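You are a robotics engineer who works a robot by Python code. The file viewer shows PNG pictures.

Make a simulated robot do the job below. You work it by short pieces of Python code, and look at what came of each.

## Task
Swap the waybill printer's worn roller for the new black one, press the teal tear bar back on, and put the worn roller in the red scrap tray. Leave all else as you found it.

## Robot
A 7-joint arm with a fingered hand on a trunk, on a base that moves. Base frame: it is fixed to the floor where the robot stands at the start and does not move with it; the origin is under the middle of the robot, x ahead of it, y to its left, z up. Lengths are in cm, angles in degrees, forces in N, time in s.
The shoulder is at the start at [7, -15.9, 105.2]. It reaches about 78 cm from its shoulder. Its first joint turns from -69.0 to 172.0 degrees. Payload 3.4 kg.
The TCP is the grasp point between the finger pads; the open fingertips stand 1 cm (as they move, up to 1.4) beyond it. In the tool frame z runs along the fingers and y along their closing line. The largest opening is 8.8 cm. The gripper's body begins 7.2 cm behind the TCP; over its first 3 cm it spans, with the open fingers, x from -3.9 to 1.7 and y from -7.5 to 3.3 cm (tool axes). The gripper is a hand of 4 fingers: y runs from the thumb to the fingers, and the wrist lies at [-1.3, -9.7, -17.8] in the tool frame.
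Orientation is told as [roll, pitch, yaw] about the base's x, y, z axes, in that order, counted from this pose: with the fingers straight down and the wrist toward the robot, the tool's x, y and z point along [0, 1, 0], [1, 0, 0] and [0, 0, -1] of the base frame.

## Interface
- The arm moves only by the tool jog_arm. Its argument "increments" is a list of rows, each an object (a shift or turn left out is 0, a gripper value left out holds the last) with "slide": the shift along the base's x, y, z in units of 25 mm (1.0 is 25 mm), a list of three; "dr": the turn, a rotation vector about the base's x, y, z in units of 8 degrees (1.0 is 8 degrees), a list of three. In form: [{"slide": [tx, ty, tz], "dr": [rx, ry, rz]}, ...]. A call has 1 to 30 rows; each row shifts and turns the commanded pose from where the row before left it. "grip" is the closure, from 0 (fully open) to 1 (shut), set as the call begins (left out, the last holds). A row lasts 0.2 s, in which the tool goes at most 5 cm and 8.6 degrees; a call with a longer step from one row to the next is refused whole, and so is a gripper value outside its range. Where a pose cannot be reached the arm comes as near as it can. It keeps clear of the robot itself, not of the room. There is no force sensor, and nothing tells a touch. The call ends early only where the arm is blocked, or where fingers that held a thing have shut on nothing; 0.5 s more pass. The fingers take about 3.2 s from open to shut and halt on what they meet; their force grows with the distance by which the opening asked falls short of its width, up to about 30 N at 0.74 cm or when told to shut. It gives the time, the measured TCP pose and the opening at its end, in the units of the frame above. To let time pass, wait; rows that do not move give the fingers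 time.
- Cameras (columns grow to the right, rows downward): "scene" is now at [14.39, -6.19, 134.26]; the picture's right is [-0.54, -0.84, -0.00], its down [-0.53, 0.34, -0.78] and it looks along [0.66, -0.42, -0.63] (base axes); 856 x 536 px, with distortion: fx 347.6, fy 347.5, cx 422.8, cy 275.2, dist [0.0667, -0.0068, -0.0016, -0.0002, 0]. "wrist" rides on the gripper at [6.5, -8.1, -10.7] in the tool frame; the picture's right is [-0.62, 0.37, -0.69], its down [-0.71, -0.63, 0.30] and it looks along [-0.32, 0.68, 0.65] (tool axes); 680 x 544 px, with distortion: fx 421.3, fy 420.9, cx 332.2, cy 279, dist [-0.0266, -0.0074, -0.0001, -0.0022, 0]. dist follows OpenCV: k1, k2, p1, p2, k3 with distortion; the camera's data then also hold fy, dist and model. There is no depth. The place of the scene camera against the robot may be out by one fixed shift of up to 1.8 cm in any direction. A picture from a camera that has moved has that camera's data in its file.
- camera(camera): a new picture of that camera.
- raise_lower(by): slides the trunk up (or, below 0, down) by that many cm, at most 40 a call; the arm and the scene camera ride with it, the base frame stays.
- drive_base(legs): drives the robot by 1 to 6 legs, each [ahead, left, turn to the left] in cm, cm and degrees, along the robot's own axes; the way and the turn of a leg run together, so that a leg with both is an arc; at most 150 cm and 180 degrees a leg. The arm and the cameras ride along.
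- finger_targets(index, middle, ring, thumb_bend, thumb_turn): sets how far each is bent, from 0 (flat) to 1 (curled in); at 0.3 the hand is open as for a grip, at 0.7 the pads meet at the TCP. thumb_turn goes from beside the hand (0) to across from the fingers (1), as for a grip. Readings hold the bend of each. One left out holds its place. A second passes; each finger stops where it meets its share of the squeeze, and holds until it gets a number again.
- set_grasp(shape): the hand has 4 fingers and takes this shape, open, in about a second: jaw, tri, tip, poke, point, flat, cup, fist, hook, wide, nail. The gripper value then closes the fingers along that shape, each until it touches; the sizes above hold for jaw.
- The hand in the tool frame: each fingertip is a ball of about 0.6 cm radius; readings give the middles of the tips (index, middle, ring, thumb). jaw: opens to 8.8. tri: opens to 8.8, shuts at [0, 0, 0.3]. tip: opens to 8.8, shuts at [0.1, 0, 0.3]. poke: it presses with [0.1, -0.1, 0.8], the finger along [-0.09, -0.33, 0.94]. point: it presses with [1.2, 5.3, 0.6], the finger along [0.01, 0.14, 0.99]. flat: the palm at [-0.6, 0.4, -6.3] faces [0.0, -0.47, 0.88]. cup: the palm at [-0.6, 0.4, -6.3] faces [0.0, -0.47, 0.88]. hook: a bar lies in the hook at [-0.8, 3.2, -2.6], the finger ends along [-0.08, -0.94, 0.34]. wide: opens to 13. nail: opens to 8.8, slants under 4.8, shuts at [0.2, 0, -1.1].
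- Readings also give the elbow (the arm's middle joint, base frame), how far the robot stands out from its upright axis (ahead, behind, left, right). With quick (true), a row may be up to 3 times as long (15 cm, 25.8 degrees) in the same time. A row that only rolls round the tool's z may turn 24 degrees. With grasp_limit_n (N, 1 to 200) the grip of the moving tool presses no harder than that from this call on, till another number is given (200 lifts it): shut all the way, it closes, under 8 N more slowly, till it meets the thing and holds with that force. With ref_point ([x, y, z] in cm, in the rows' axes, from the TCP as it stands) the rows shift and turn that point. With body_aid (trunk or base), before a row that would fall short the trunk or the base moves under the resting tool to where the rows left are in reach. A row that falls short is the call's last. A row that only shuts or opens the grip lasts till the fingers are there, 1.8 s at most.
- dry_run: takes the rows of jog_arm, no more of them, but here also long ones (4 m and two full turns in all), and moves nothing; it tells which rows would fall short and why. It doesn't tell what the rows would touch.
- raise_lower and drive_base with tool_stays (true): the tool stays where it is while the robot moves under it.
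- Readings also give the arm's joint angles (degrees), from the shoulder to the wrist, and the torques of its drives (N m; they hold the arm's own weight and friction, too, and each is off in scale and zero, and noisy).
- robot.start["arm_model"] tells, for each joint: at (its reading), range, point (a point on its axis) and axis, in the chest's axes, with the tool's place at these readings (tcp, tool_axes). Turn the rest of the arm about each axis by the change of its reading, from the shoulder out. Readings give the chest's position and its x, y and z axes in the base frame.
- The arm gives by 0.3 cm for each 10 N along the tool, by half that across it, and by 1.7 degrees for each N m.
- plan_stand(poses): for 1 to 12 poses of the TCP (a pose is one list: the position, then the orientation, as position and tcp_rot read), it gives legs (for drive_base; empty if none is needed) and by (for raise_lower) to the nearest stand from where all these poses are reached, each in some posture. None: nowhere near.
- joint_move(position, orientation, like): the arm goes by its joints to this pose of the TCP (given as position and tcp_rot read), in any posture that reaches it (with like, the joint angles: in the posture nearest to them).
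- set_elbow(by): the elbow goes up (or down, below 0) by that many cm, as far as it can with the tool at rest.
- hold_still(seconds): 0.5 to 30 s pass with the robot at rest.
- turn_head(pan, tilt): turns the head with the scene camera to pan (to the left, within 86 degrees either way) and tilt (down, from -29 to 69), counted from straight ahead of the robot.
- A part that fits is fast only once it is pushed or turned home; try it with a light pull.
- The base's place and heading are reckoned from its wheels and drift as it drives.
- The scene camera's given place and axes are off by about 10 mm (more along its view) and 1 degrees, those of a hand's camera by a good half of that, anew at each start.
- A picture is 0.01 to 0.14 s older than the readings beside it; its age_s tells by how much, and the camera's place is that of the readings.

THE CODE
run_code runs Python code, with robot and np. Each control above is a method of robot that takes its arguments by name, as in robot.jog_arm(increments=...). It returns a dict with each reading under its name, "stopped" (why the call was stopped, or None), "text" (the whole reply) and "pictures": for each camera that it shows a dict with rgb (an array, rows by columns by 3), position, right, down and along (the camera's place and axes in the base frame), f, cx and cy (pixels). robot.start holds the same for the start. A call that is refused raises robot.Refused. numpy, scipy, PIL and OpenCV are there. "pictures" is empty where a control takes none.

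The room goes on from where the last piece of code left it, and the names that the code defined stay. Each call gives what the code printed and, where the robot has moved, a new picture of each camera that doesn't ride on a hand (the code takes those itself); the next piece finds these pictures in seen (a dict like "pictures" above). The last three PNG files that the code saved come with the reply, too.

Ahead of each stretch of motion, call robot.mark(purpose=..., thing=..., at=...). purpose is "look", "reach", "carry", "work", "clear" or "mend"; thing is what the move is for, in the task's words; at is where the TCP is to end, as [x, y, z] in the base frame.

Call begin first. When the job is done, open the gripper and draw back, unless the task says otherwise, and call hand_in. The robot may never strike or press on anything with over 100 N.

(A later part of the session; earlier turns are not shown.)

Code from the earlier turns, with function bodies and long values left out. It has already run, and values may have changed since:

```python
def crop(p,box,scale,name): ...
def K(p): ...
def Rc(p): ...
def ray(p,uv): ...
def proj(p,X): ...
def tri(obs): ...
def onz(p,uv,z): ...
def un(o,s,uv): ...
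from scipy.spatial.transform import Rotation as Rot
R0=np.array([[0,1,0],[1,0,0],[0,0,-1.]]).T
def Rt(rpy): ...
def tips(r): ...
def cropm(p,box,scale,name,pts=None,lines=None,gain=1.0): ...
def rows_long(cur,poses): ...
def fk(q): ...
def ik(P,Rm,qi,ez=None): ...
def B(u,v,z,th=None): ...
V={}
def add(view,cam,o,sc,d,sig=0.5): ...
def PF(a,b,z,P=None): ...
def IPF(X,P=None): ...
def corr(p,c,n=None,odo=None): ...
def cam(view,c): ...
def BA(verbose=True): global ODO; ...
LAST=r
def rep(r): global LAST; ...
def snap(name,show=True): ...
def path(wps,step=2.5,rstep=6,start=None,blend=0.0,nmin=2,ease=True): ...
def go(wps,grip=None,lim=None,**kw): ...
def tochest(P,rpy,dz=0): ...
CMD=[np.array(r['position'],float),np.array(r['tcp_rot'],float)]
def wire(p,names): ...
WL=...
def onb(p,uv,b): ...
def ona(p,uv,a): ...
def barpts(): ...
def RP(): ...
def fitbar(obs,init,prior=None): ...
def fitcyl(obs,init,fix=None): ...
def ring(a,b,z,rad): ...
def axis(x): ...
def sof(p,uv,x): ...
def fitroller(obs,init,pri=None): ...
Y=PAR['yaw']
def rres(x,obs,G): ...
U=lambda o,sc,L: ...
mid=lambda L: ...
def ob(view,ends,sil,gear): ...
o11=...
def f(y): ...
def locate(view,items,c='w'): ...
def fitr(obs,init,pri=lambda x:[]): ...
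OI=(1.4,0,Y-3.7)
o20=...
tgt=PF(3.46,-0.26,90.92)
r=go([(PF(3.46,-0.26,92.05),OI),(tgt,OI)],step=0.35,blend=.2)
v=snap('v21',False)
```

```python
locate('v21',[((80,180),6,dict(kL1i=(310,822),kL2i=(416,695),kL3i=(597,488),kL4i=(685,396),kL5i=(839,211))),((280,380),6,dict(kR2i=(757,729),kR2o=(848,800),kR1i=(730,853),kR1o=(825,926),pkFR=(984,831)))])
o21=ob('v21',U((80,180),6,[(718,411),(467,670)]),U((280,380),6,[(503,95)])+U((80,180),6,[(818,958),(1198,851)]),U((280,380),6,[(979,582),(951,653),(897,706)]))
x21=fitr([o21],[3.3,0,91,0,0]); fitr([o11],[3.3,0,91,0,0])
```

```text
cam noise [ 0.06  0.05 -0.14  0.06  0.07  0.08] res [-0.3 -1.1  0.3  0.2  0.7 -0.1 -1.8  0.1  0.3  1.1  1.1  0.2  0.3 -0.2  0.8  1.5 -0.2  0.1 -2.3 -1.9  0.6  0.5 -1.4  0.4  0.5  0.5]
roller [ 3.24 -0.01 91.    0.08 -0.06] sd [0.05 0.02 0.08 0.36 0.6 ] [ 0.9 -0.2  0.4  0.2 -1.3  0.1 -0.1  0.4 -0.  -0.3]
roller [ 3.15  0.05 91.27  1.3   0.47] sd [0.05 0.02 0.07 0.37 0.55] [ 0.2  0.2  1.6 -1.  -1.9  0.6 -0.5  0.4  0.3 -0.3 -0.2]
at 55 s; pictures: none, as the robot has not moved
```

```python
tb9,Rb9=fitbar([(cam('v9','w'),(130,175),3.5,dict(barFL=(36,285),barFLd=(9,309),barML=(158,192),barBL=(310,68),barBLi=(383,154),barMLi=(244,289),tabFL=(540,567,2),tabBL=(577,512,2),tabFR=(752,812,2),tabBR=(777,750,2),tabFLd=(415,621,2)))],[5,-18,86.5,0,10,0])
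e=Rot.from_matrix(Rb9).as_euler('xyz',degrees=True); OB=(0,e[1]-1,e[2]); GB=tb9+Rb9@np.array([0.92,-0.15,1.2]); print(OB,IPF(GB))
wps=[(PF(3.4,-0.25,96.3),(0.5,0,Y-2)),(GB+Rb9@np.array([0,0.3,8.5])-RP()@np.array([1.0,0,0]),OB),(GB+Rb9@np.array([0,0,3.5]),OB),(GB,OB)]
t=robot.dry_run(increments=path(wps,step=2.3,blend=2.5))['text']; print(t)
if t.startswith('every'):
    robot.mark(purpose='clear',thing='new black roller',at=CMD[0].tolist())
    r=robot.jog_arm(increments=[{}],grip=0.62); rep(r)
    v=snap('v22',False); cropm(v['w'],(50,130,450,544),2.5,'a.png',gain=1.5)
    robot.mark(purpose='reach',thing='teal tear bar',at=GB.tolist())
    r=go(wps,step=2.3,blend=2.5); print(r['fingertips'])
    v=snap('v23',False)
    cropm(v['w'],(130,175,400,510),3.5,'c.png',gain=1.7,lines=wire(cam('v4','w'),WL))
    cropm(v['s'],(435,300,635,425),6,'b.png',gain=1.4)
```

```text
bar pose [  4.59 -18.51  86.42   0.83  15.32  -1.32] sd [0.03 0.01 0.04 0.41 0.37 0.23] res [ 0.7  0.8 -1.8  0.6  0.3 -1.2  1.   0.3 -0.2  0.9  0.1 -1.1  0.6  0.7  0.  -0.5  0.3 -0.3 -0.1 -1.2 -2.4  0.4]
(0, np.float64(14.32119517185633), np.float64(-24.775424202474944)) [  5.79 -18.71  87.33]
every row is in reach
fingertips at the last pose, as now bent (base frame): [[55.3, -56.6, 87.0], [54.8, -58.1, 87.0], [54.4, -59.3, 93.0], [53.0, -56.5, 87.7]]
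stopped None | pos [59.66, -39.13, 91.13] PF [ 3.43 -0.13 91.13] rot [1.6, 0.0, -26.8] w 3.37 bend [0.54, 0.55, 0.96, 0.55, 1.0]
  q [129.7, 113.3, 41.8, 130.8, 39.3, 73.0, -114.4] tq [2.67, -5.16, 4.44, 1.62, -0.4, -0.2, 0.0] elbow [24.02, -50.11, 109.08] chest [15.61, -8.79, 116.75]
stopped None | pos [54.29, -57.09, 87.49] PF [  5.65 -18.74  87.49] rot [0.1, 14.1, -24.8] w 3.42 bend [0.54, 0.55, 0.95, 0.54, 1.0]
  q [130.6, 123.2, 54.3, 98.2, 62.7, 70.9, -162.9] tq [1.39, -7.18, 4.85, 1.59, -0.17, -0.34, 0.01] elbow [20.74, -49.13, 106.94] chest [15.65, -8.88, 116.72]
  err [-0.14  0.02  0.16] [ 0.1  -0.22 -0.02] rows 19
[[0.8, 2.27, 0.24], [-0.75, 2.3, 0.33], [-2.02, -0.58, -4.68], [0.03, -2.39, 0.17]]
at 61 s; pictures: scene, a.png, c.png, b.png
```

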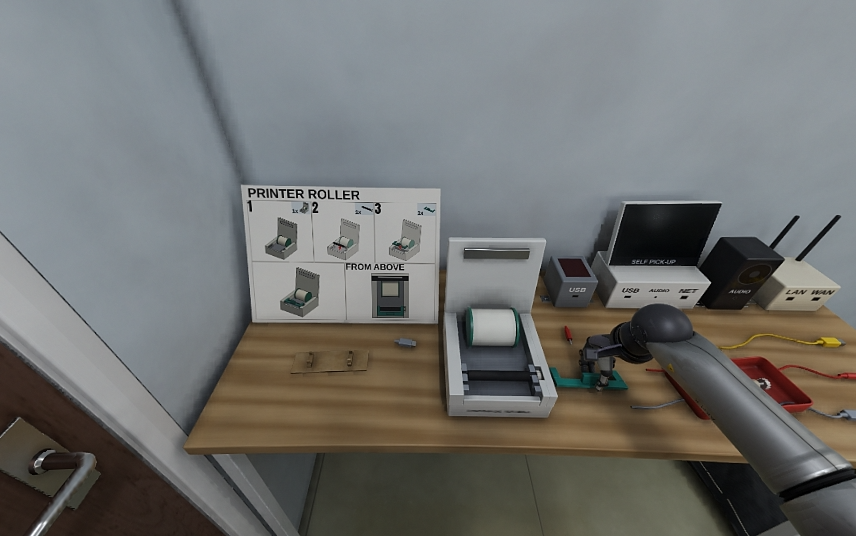

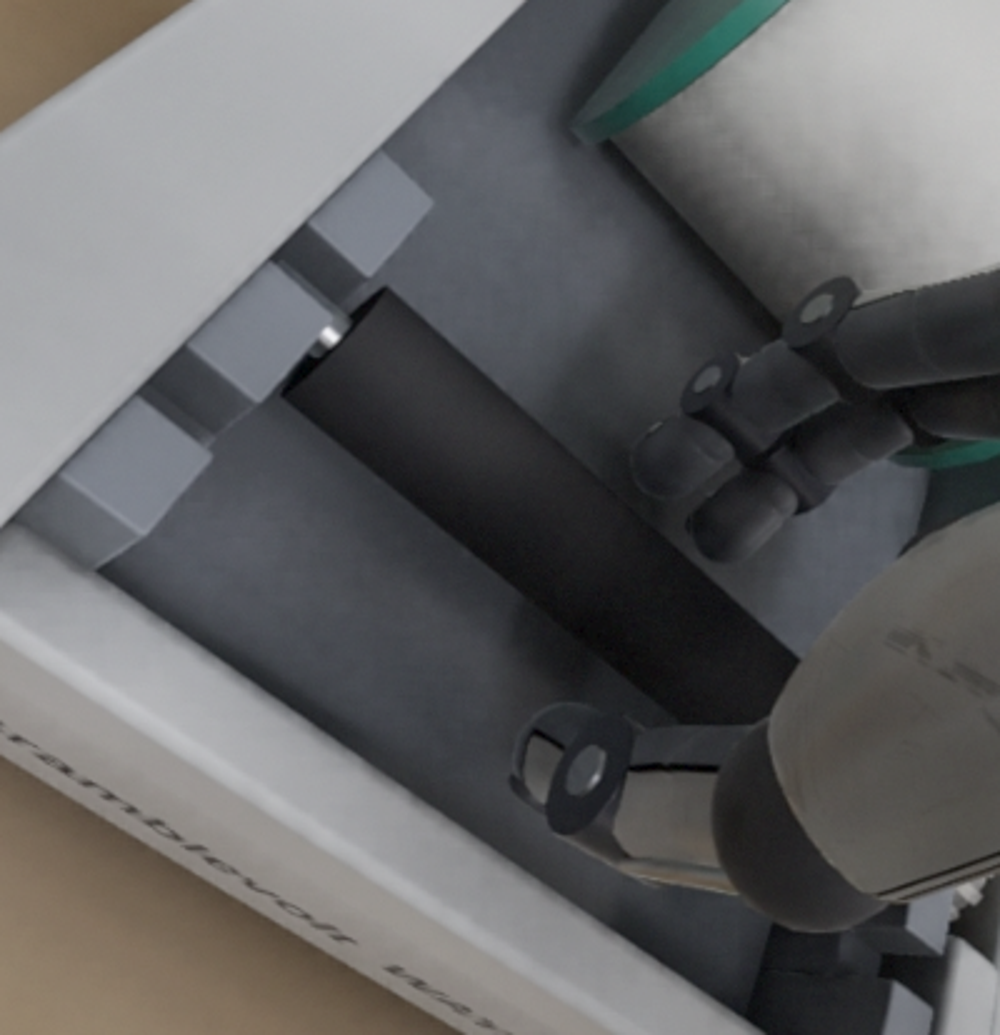

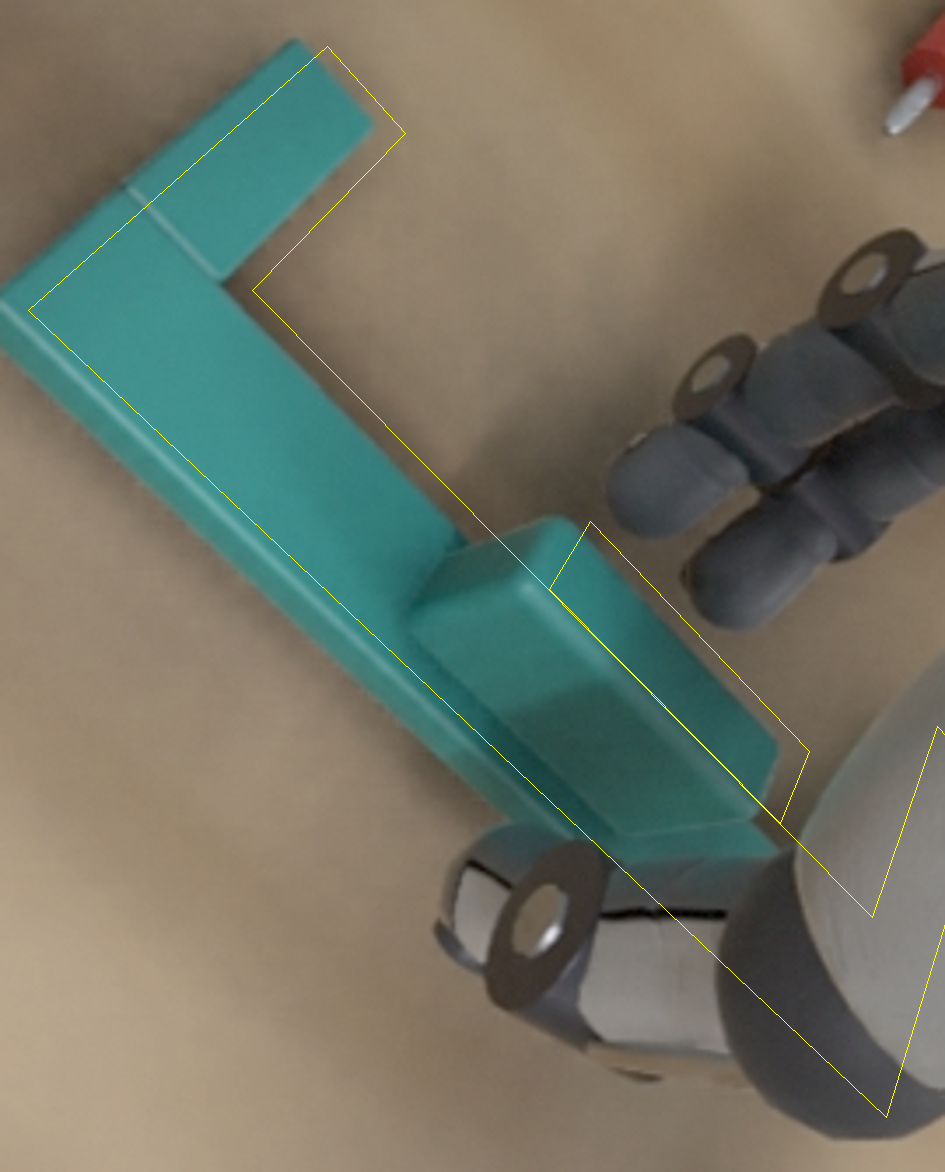

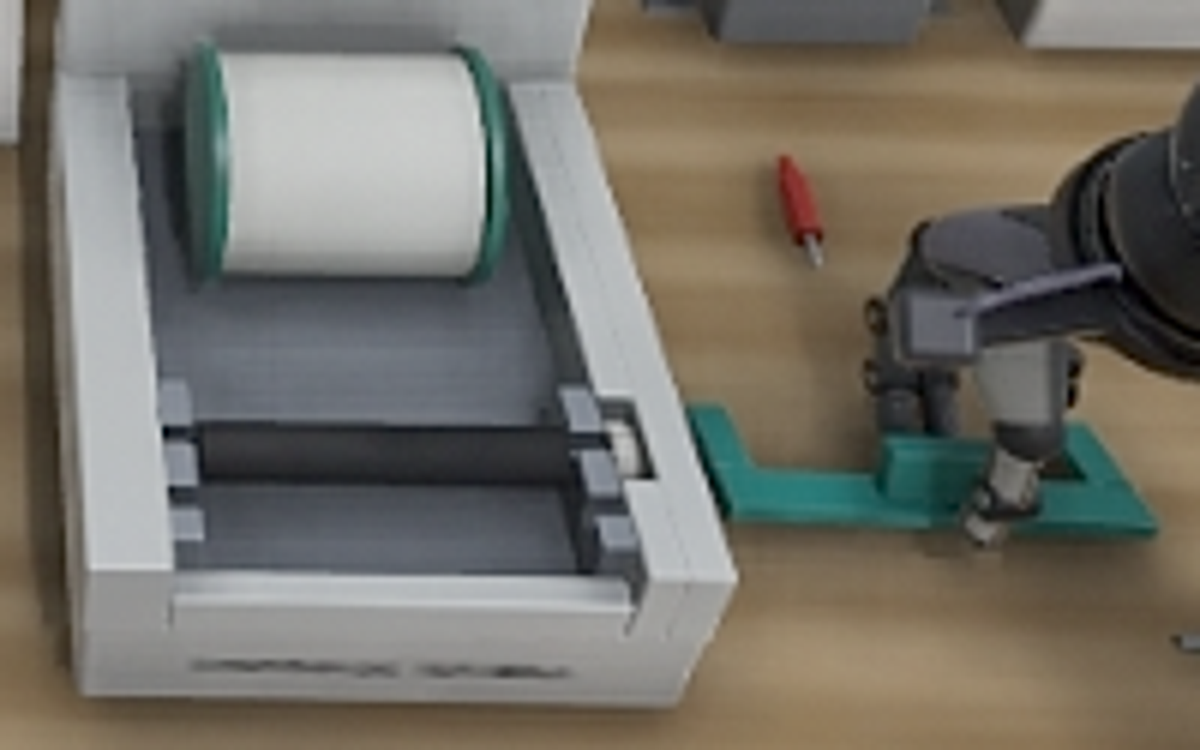

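```python
r=robot.jog_arm(increments=[{}],grip=1.0,grasp_limit_n=28); rep(r); print(r['fingertips'])
v=snap('v24',False)
cropm(v['w'],(120,175,400,510),3.5,'c.png',gain=1.7)
```

```text
stopped None | pos [54.3, -57.1, 87.52] PF [  5.66 -18.75  87.52] rot [0.1, 14.1, -24.8] w 0.36 bend [0.7, 0.7, 0.99, 0.66, 1.0]
  q [130.6, 123.2, 54.4, 98.2, 62.8, 70.9, -162.9] tq [1.11, -6.83, 4.84, 1.87, -0.13, -0.22, 0.01] elbow [20.74, -49.13, 106.94] chest [15.64, -8.87, 116.72]
[[0.74, 0.71, 0.19], [-0.82, 0.54, 0.29], [-2.1, -0.61, -5.05], [0.15, -1.01, 0.2]]
at 63 s; pictures: scene, c.png
```

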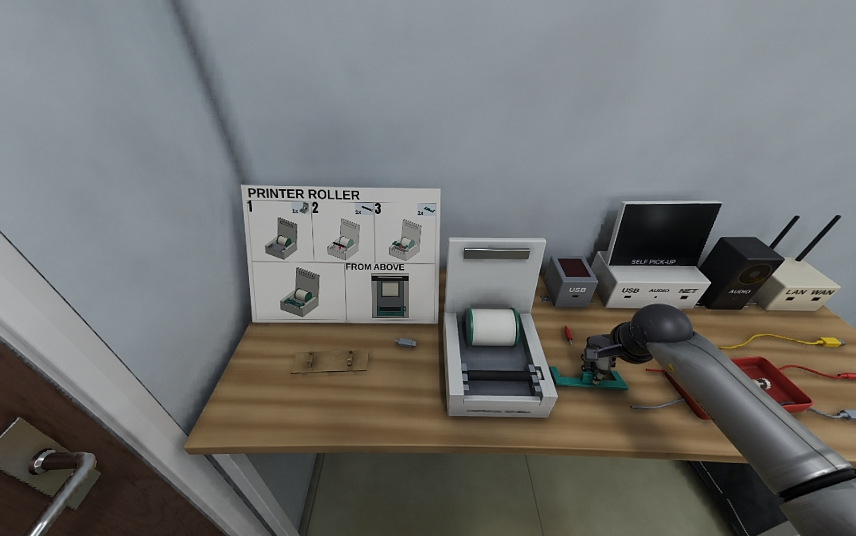

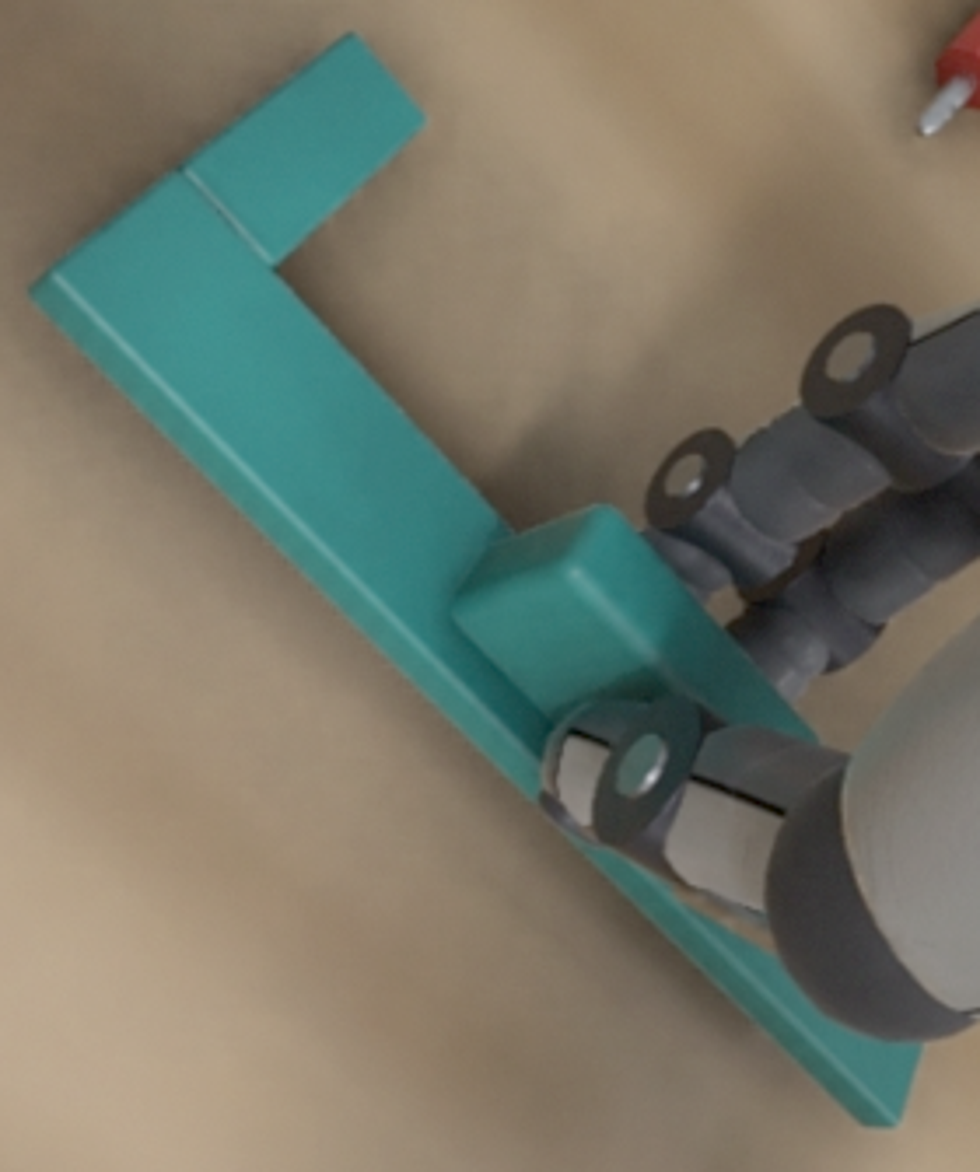

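```python
tb,Rb=fitbar([(cam('v24','w'),(120,175),3.5,dict(barFL=(55,271),barFLd=(26,294),barML=(184,168),barBL=(354,31),barBLi=(430,119),barMLi=(274,266),barFR=(897,1128),barFRd=(860,1125),tabFL=(570,566,2),tabBL=(609,501,2),tabFLd=(448,612,2)))],[5,-18,86.5,0,15,0])
def retarget(tb,Rb,a,b,z):
    # rigid motion taking the bar to its target, applied to the commanded pose
    dR=RP()@Rb.T; off=np.array(LAST['position'])-tb
    P=CMD[0]+(PF(a,b,z)+dR@off-np.array(LAST['position'])); R=dR@Rt(CMD[1])
    return P,Rot.from_matrix(R@R0.T).as_euler('xyz',degrees=True)
H,OH=retarget(tb,Rb,0,0,94.3); print(IPF(H),OH)
wps=[(PF(5.6,-18.7,95.5),(OH[0]/2,8,OH[2])),(PF(2.5,-9,96.8),(OH[0],2,OH[2])),(H+[0,0,1.2],OH),(H,OH)]
t=robot.dry_run(increments=path(wps,step=2.2,blend=1.5))['text']; print(t)
if t.startswith('every'):
    robot.mark(purpose='carry',thing='teal tear bar',at=(H-[0,0,1.84]).tolist())
    r=go(wps,step=2.2,blend=1.5); print(r['fingertips'])
    v=snap('v25',False)
    cropm(v['w'],(70,175,310,385),5,'a.png',gain=1.6)
    cropm(v['w'],(260,410,410,544),8,'b.png',gain=1.6)
    cropm(v['s'],(435,330,565,425),9,'c.png',gain=1.4)
```

```text
bar pose [  4.57 -18.47  86.5    0.04  16.1   -3.32] sd [0.01 0.01 0.03 0.27 0.37 0.15] res [-1.8  0.6 -0.5  0.5  0.5 -1.   0.5  0.4  0.2  1.2  1.  -0.5  0.2 -1.  -0.4  0.5  0.5 -0.5  1.2 -0.3 -1.4 -0.5]
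[ 0.91 -0.18 95.4 ] [ -0.6   -1.77 -21.51]
every row is in reach
fingertips at the last pose, as now bent (base frame): [[58.2, -37.6, 95.3], [57.5, -39.0, 95.3], [55.8, -39.7, 100.7], [56.4, -37.6, 95.4]]
stopped None | pos [57.36, -38.11, 95.68] PF [ 0.91 -0.11 95.68] rot [-0.4, -1.8, -21.4] w 0.29 bend [0.7, 0.7, 1.0, 0.66, 1.0]
  q [129.8, 118.4, 51.0, 139.0, 43.6, 80.0, -123.7] tq [1.47, -4.86, 4.07, 1.26, -0.5, -0.33, 0.01] elbow [22.34, -49.61, 108.01] chest [15.69, -8.79, 116.62]
  err [0.03 0.06 0.28] [ 0.2  -0.03  0.11] rows 17
[[0.66, 0.65, 0.41], [-0.82, 0.54, 0.29], [-2.01, -0.41, -5.49], [-0.07, -1.03, 0.19]]
at 67 s; pictures: scene, a.png, b.png, c.png
```

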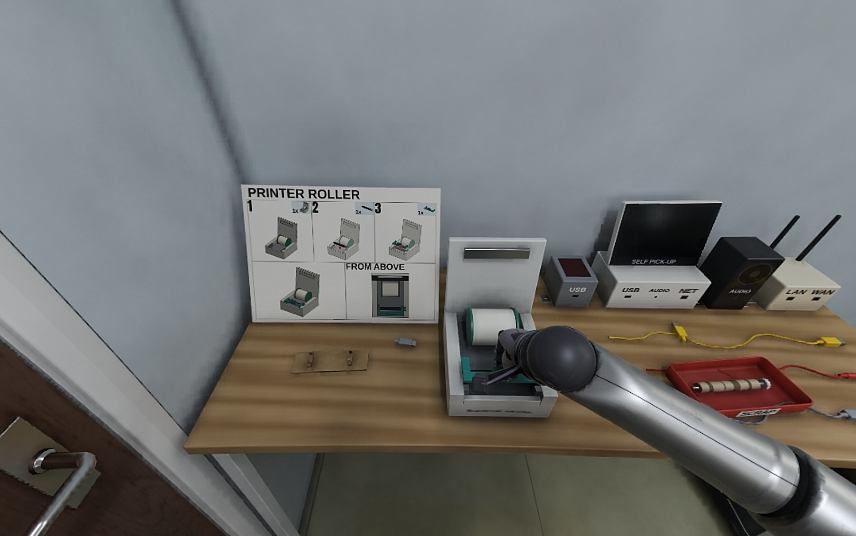

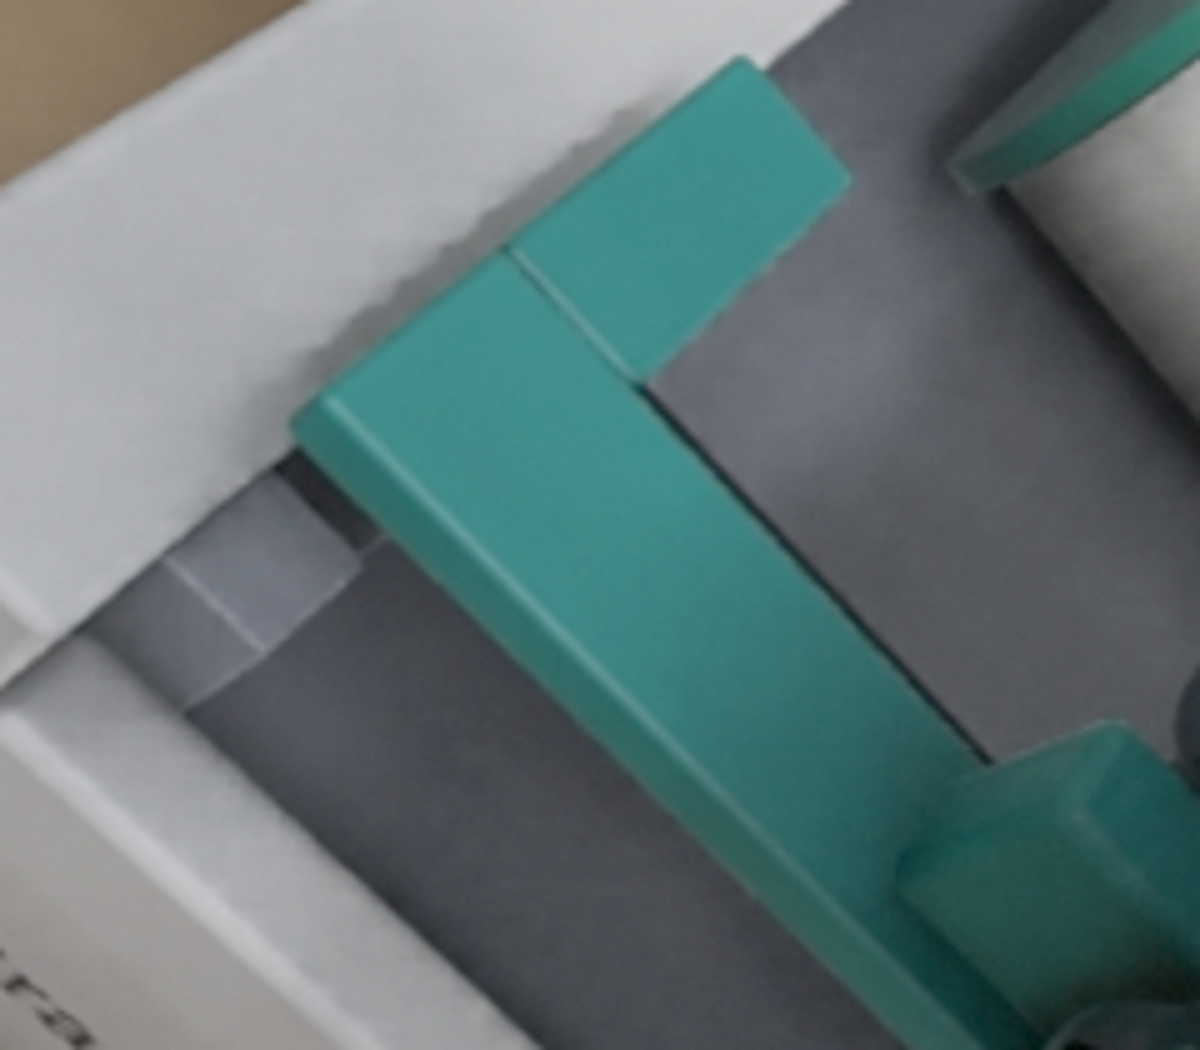

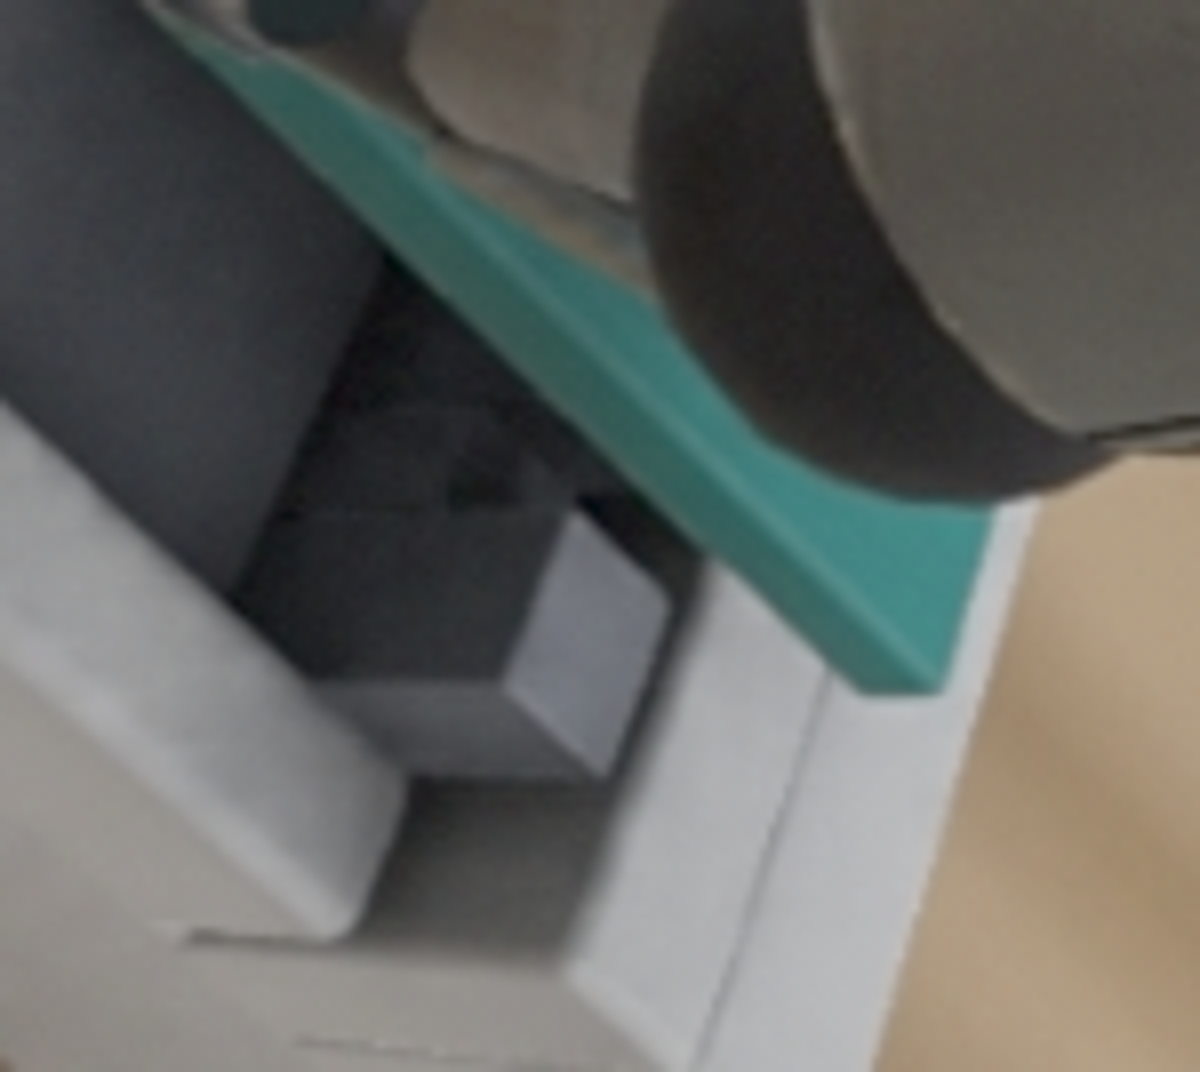

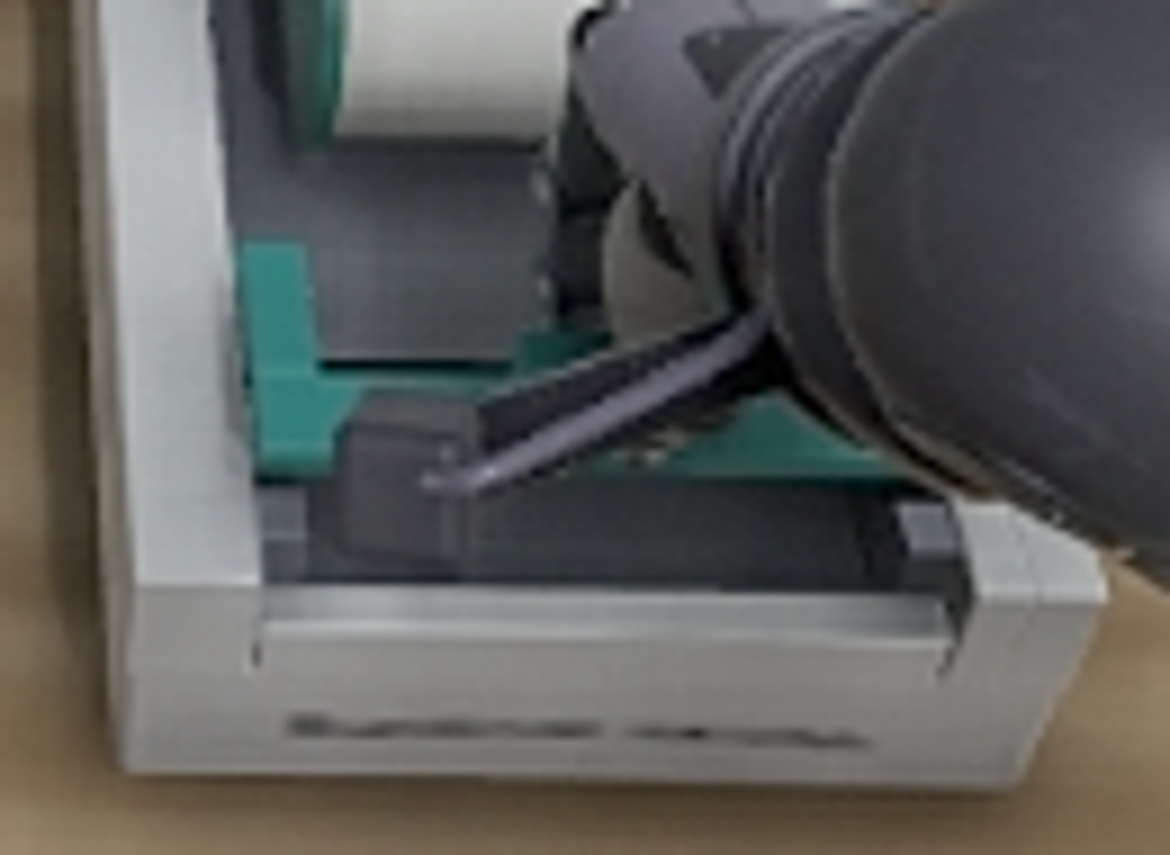

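```python
locate('v25',[((70,175),5,dict(kL0i=(264,652),kL1i=(364,560),FLi=(50,626))),((260,410),8,dict(kR0i=(499,682),kR0o=(606,780),kR1i=(573,508),kR1o=(674,602),FRi=(564,972)))])
d25=[(cam('v25','w'),(70,175),5,dict(barFL=(326,394),barFLd=(286,428),barML=(510,246),barBL=(746,52),barBLi=(855,180),barMLi=(640,387),tabFL=(1066,813,2),tabBL=(1119,714,2),tabFLd=(893,877,2))),(cam('v25','w'),(260,410),8,dict(barFR=(941,695),barFRd=(862,695)))]
tb,Rb=fitbar(d25,[0,0,94.3,0,0,0])
cropm(V['v5']['w'],(90,175,330,385),5,'a.png',gain=1.6)
cropm(V['v5']['w'],(270,410,420,544),8,'b.png',gain=1.6)
```

```text
cam noise [-0.01  0.08 -0.03  0.05 -0.    0.11] res [ 0.3 -1.3  0.5 -0.3 -1.   1.7  1.   0.  -0.2 -0.4 -0.1  0.2 -0.9  0.6  0.1 -0.5 -0.1  0.8 -0.3  0.3 -0.   0.7]
bar pose [ 0.09  0.18 94.27 -0.21  1.2   0.46] sd [0.02 0.01 0.03 0.26 0.38 0.16] res [-1.1  0.6 -0.7  0.5  0.1 -0.4  0.8  0.9  0.6  0.3  0.3 -0.7  1.  -1.7  1.7 -0.1 -1.5 -0.3  0.8 -0.4 -1.4  0. ]
at 67 s; pictures: a.png, b.png
```

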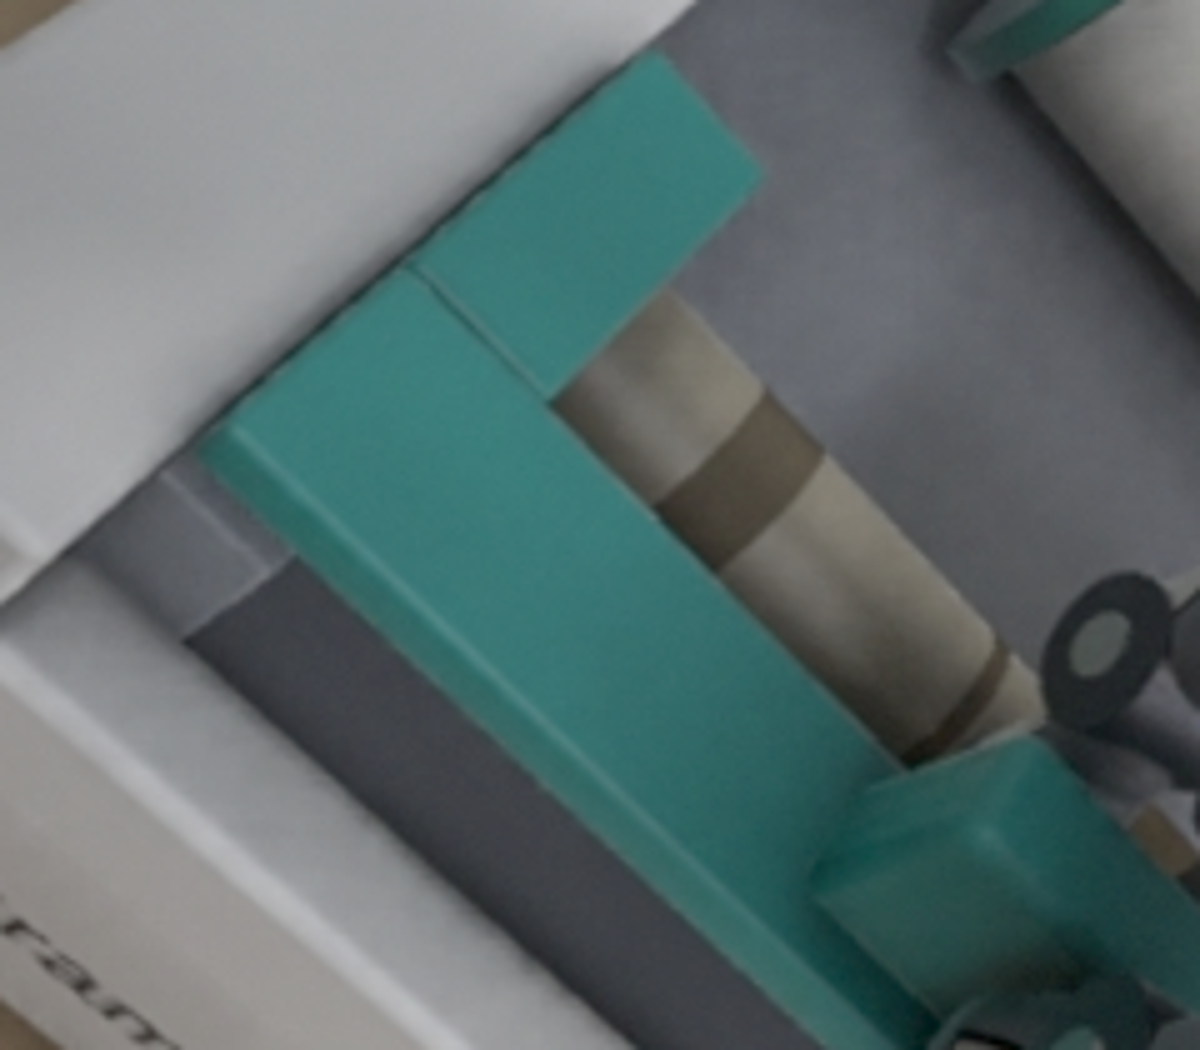

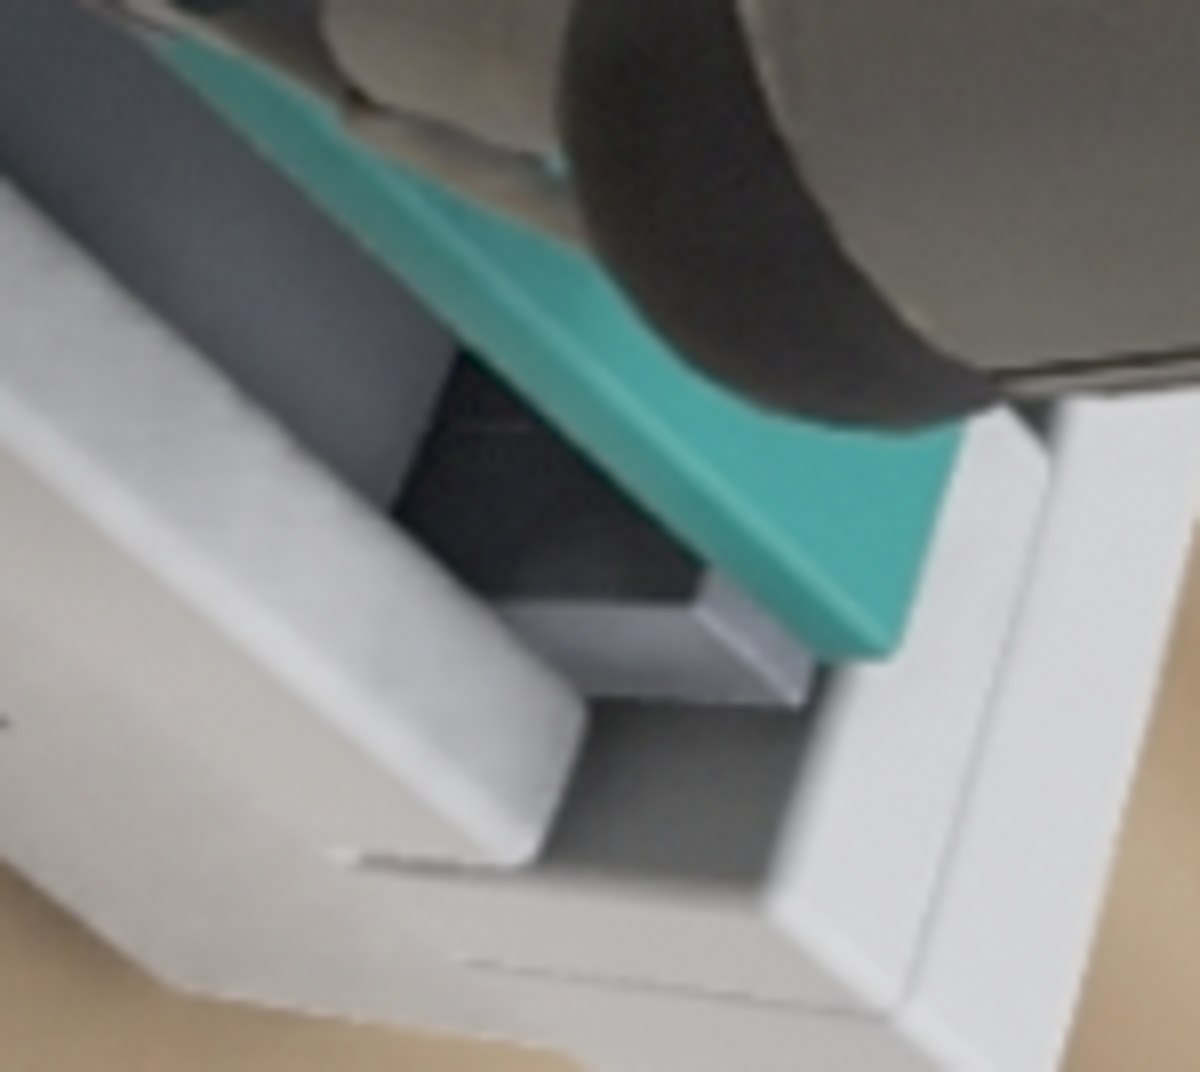

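```python
locate('v5',[((90,175),5,dict(kL0i=(265,575),FLi=(38,550))),((270,410),8,dict(kR0i=(693,606),kR0o=(801,707),FRi=(766,908),pkFR=(1054,462)))])
ts,Rs=fitbar([(cam('v5','w'),(90,175),5,dict(barFL=(231,421),barFLd=(194,451),barML=(411,262),barBL=(655,47),barBLi=(768,172),barMLi=(549,404),tabFL=(980,836,2),tabBL=(1035,730,2),tabFLd=(810,889,2))),(cam('v5','w'),(270,410),8,dict(barFR=(895,660),barFRd=(820,661)))],[0,0,92.5,0,0,0])
```

```text
cam noise [ 0.04 -0.01  0.04  0.   -0.01  0.22] res [ 0.9 -1.7 -0.8  1.5  0.5  1.   0.  -0.1  0.6  0.3 -1.5 -2.   0.4 -0.1  0.4  0.  -0.1  1.5]
bar pose [-0.01 -0.01 92.55  0.32  0.61  0.28] sd [0.02 0.01 0.03 0.25 0.37 0.15] res [-1.3  1.3 -1.   1.6  1.7 -1.1  0.4  0.5  0.2  0.9  0.4 -2.7  0.5 -2.   1.1 -0.1 -1.6 -0.6  1.1  0.4 -1.6 -0.5]
at 67 s; pictures: none, as the robot has not moved
```

```python
def retarget2(tb,Rb,dz):
    dR=Rs@Rb.T; off=np.array(LAST['position'])-tb
    P=CMD[0]+(ts+[0,0,dz]+dR@off-np.array(LAST['position'])); R=dR@Rt(CMD[1])
    return P,Rot.from_matrix(R@R0.T).as_euler('xyz',degrees=True)
H,OH=retarget2(tb,Rb,1.03); print(IPF(H),OH)
r=go([(H,OH)],step=0.35); print(r['fingertips'])
v=snap('v26',False)
cropm(v['w'],(70,175,310,385),5,'a.png',gain=1.6)
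cropm(v['w'],(260,410,410,544),8,'b.png',gain=1.6)
```

```text
[ 0.79 -0.38 94.72] [ -0.08  -2.37 -21.72]
stopped None | pos [57.26, -38.19, 95.08] PF [ 0.85 -0.22 95.08] rot [-0.4, -2.4, -21.3] w 0.29 bend [0.7, 0.7, 1.0, 0.66, 1.0]
  q [128.9, 119.5, 50.2, 139.2, 41.8, 78.4, -123.7] tq [1.43, -4.77, 4.19, 1.8, -0.46, -0.31, 0.0] elbow [21.83, -49.29, 107.72] chest [15.69, -8.78, 116.62]
  err [0.12 0.12 0.36] [-0.32 -0.03  0.42] rows 3
[[0.79, 0.7, 0.34], [-0.82, 0.54, 0.29], [-2.01, -0.41, -5.49], [-0.07, -1.03, 0.19]]
at 68 s; pictures: scene, a.png, b.png
```

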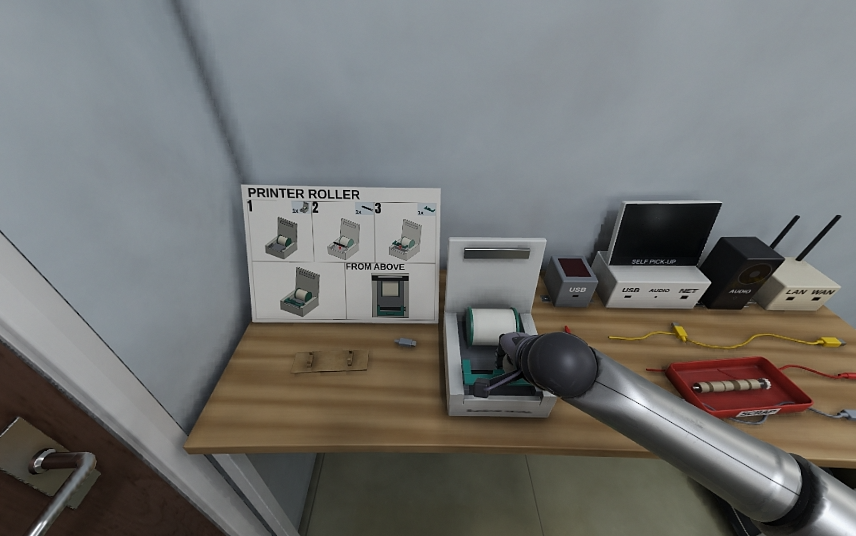

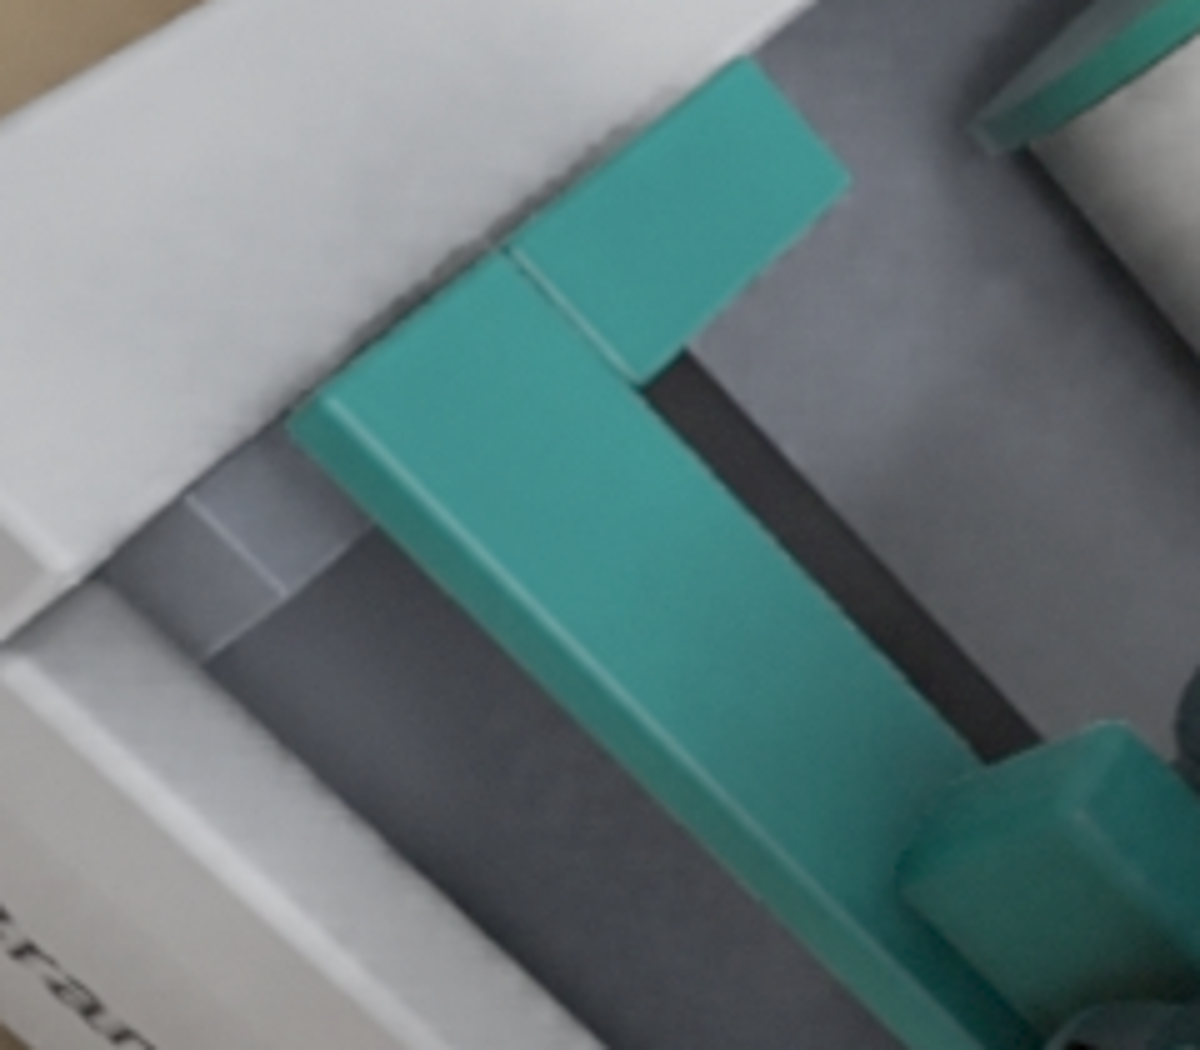

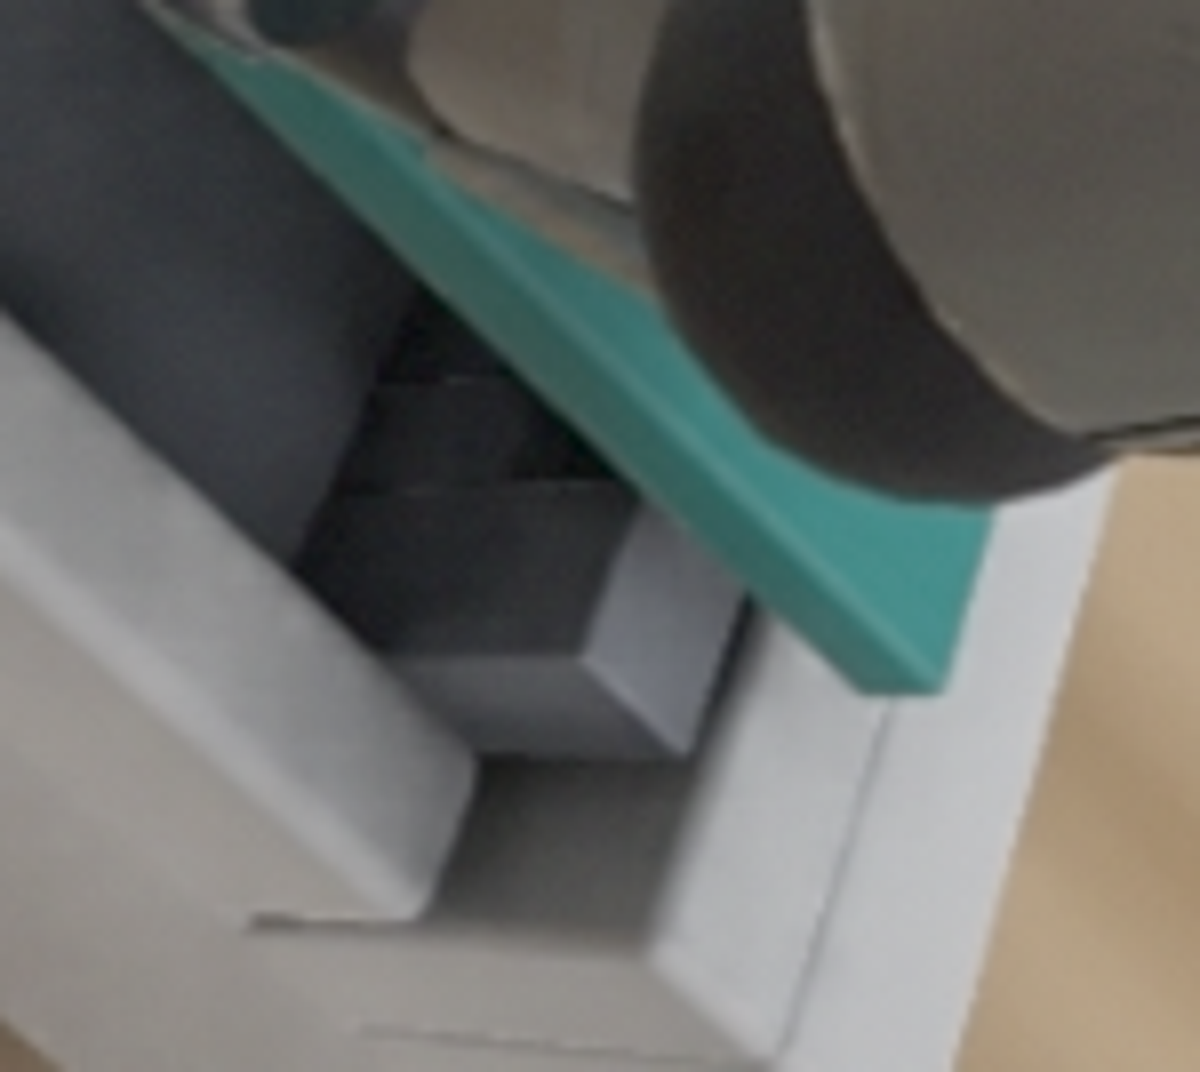

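```python
locate('v26',[((70,175),5,dict(kL0i=(287,595),FLi=(66,568))),((260,410),8,dict(kR0i=(579,656),kR0o=(687,757),FRi=(646,954)))])
tb,Rb=fitbar([(cam('v26','w'),)+d[1:] for d in d25],[0,0,93.5,0,0,0])
H,OH=retarget2(tb,Rb,0); print(IPF(H),OH,IPF(CMD[0]),CMD[1])
```

```text
cam noise [-0.15  0.06 -0.06  0.01  0.08  0.09] res [ 0.4 -0.4 -0.6  0.7  0.4  0.2 -0.5 -0.1  0.3 -0.3 -1.5  0.6 -0.6  0.   0.6  0.6]
bar pose [ 0.05 -0.02 93.55 -0.07  0.91  0.52] sd [0.02 0.01 0.03 0.26 0.38 0.16] res [-1.1  0.6 -0.7  0.5  0.1 -0.4  0.8  0.9  0.6  0.3  0.3 -0.7  1.  -1.7  1.7 -0.1 -1.5 -0.3  0.8 -0.4 -1.4  0. ]
[ 0.71 -0.38 93.73] [  0.31  -2.69 -21.98] [ 0.79 -0.38 94.72] [ -0.08  -2.37 -21.72]
at 68 s; pictures: none, as the robot has not moved
```

```python
HS=H.copy()
robot.mark(purpose='work',thing='teal tear bar',at=(HS-[0,0,0.5]).tolist())
r=go([(HS+[0,0,0.85],OH),(HS-[0,0,0.5],OH)],step=0.3,blend=.1); print(r['fingertips'])
v=snap('v27',False)
cropm(v['w'],(70,175,310,385),5,'a.png',gain=1.6)
cropm(v['w'],(260,410,410,544),8,'b.png',gain=1.6)
def force(r,r0):
    q=np.array(r['joint angles']); p0_,R_,_=fk(q); J=np.array([(fk(q+np.eye(7)[i]*.01)[0]-p0_)/100/np.radians(.01) for i in range(7)])
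    dt=np.array(r['joint torques'])-np.array(r0['joint torques']); w=1/np.array([.4,.4,.25,.25,.06,.06,.05])
    F=np.linalg.lstsq(J*w[:,None],dt*w,rcond=None)[0]; return RP().T@np.array(r['chest axes']).T@F
print('force',force(r,V['v26']['r']),'roller press was',force(V['v21']['r'],V['v22']['r']))
```

```text
stopped None | pos [57.19, -38.2, 93.84] PF [ 0.79 -0.26 93.84] rot [0.2, -3.2, -22.0] w 0.34 bend [0.7, 0.7, 1.0, 0.66, 1.0]
  q [129.3, 121.0, 47.3, 139.2, 38.5, 76.6, -122.9] tq [-0.93, -3.75, 0.91, 1.32, 0.59, 0.29, -0.13] elbow [21.16, -49.53, 107.3] chest [15.66, -8.77, 116.66]
  err [0.12 0.08 0.61] [-0.11 -0.51 -0.02] rows 7
[[0.79, 0.7, 0.34], [-0.82, 0.54, 0.29], [-2.01, -0.41, -5.49], [-0.07, -1.03, 0.19]]
force [-2.17  0.68 -8.2 ] roller press was [ 0.95 -0.57 -3.14]
at 70 s; pictures: scene, a.png, b.png
```

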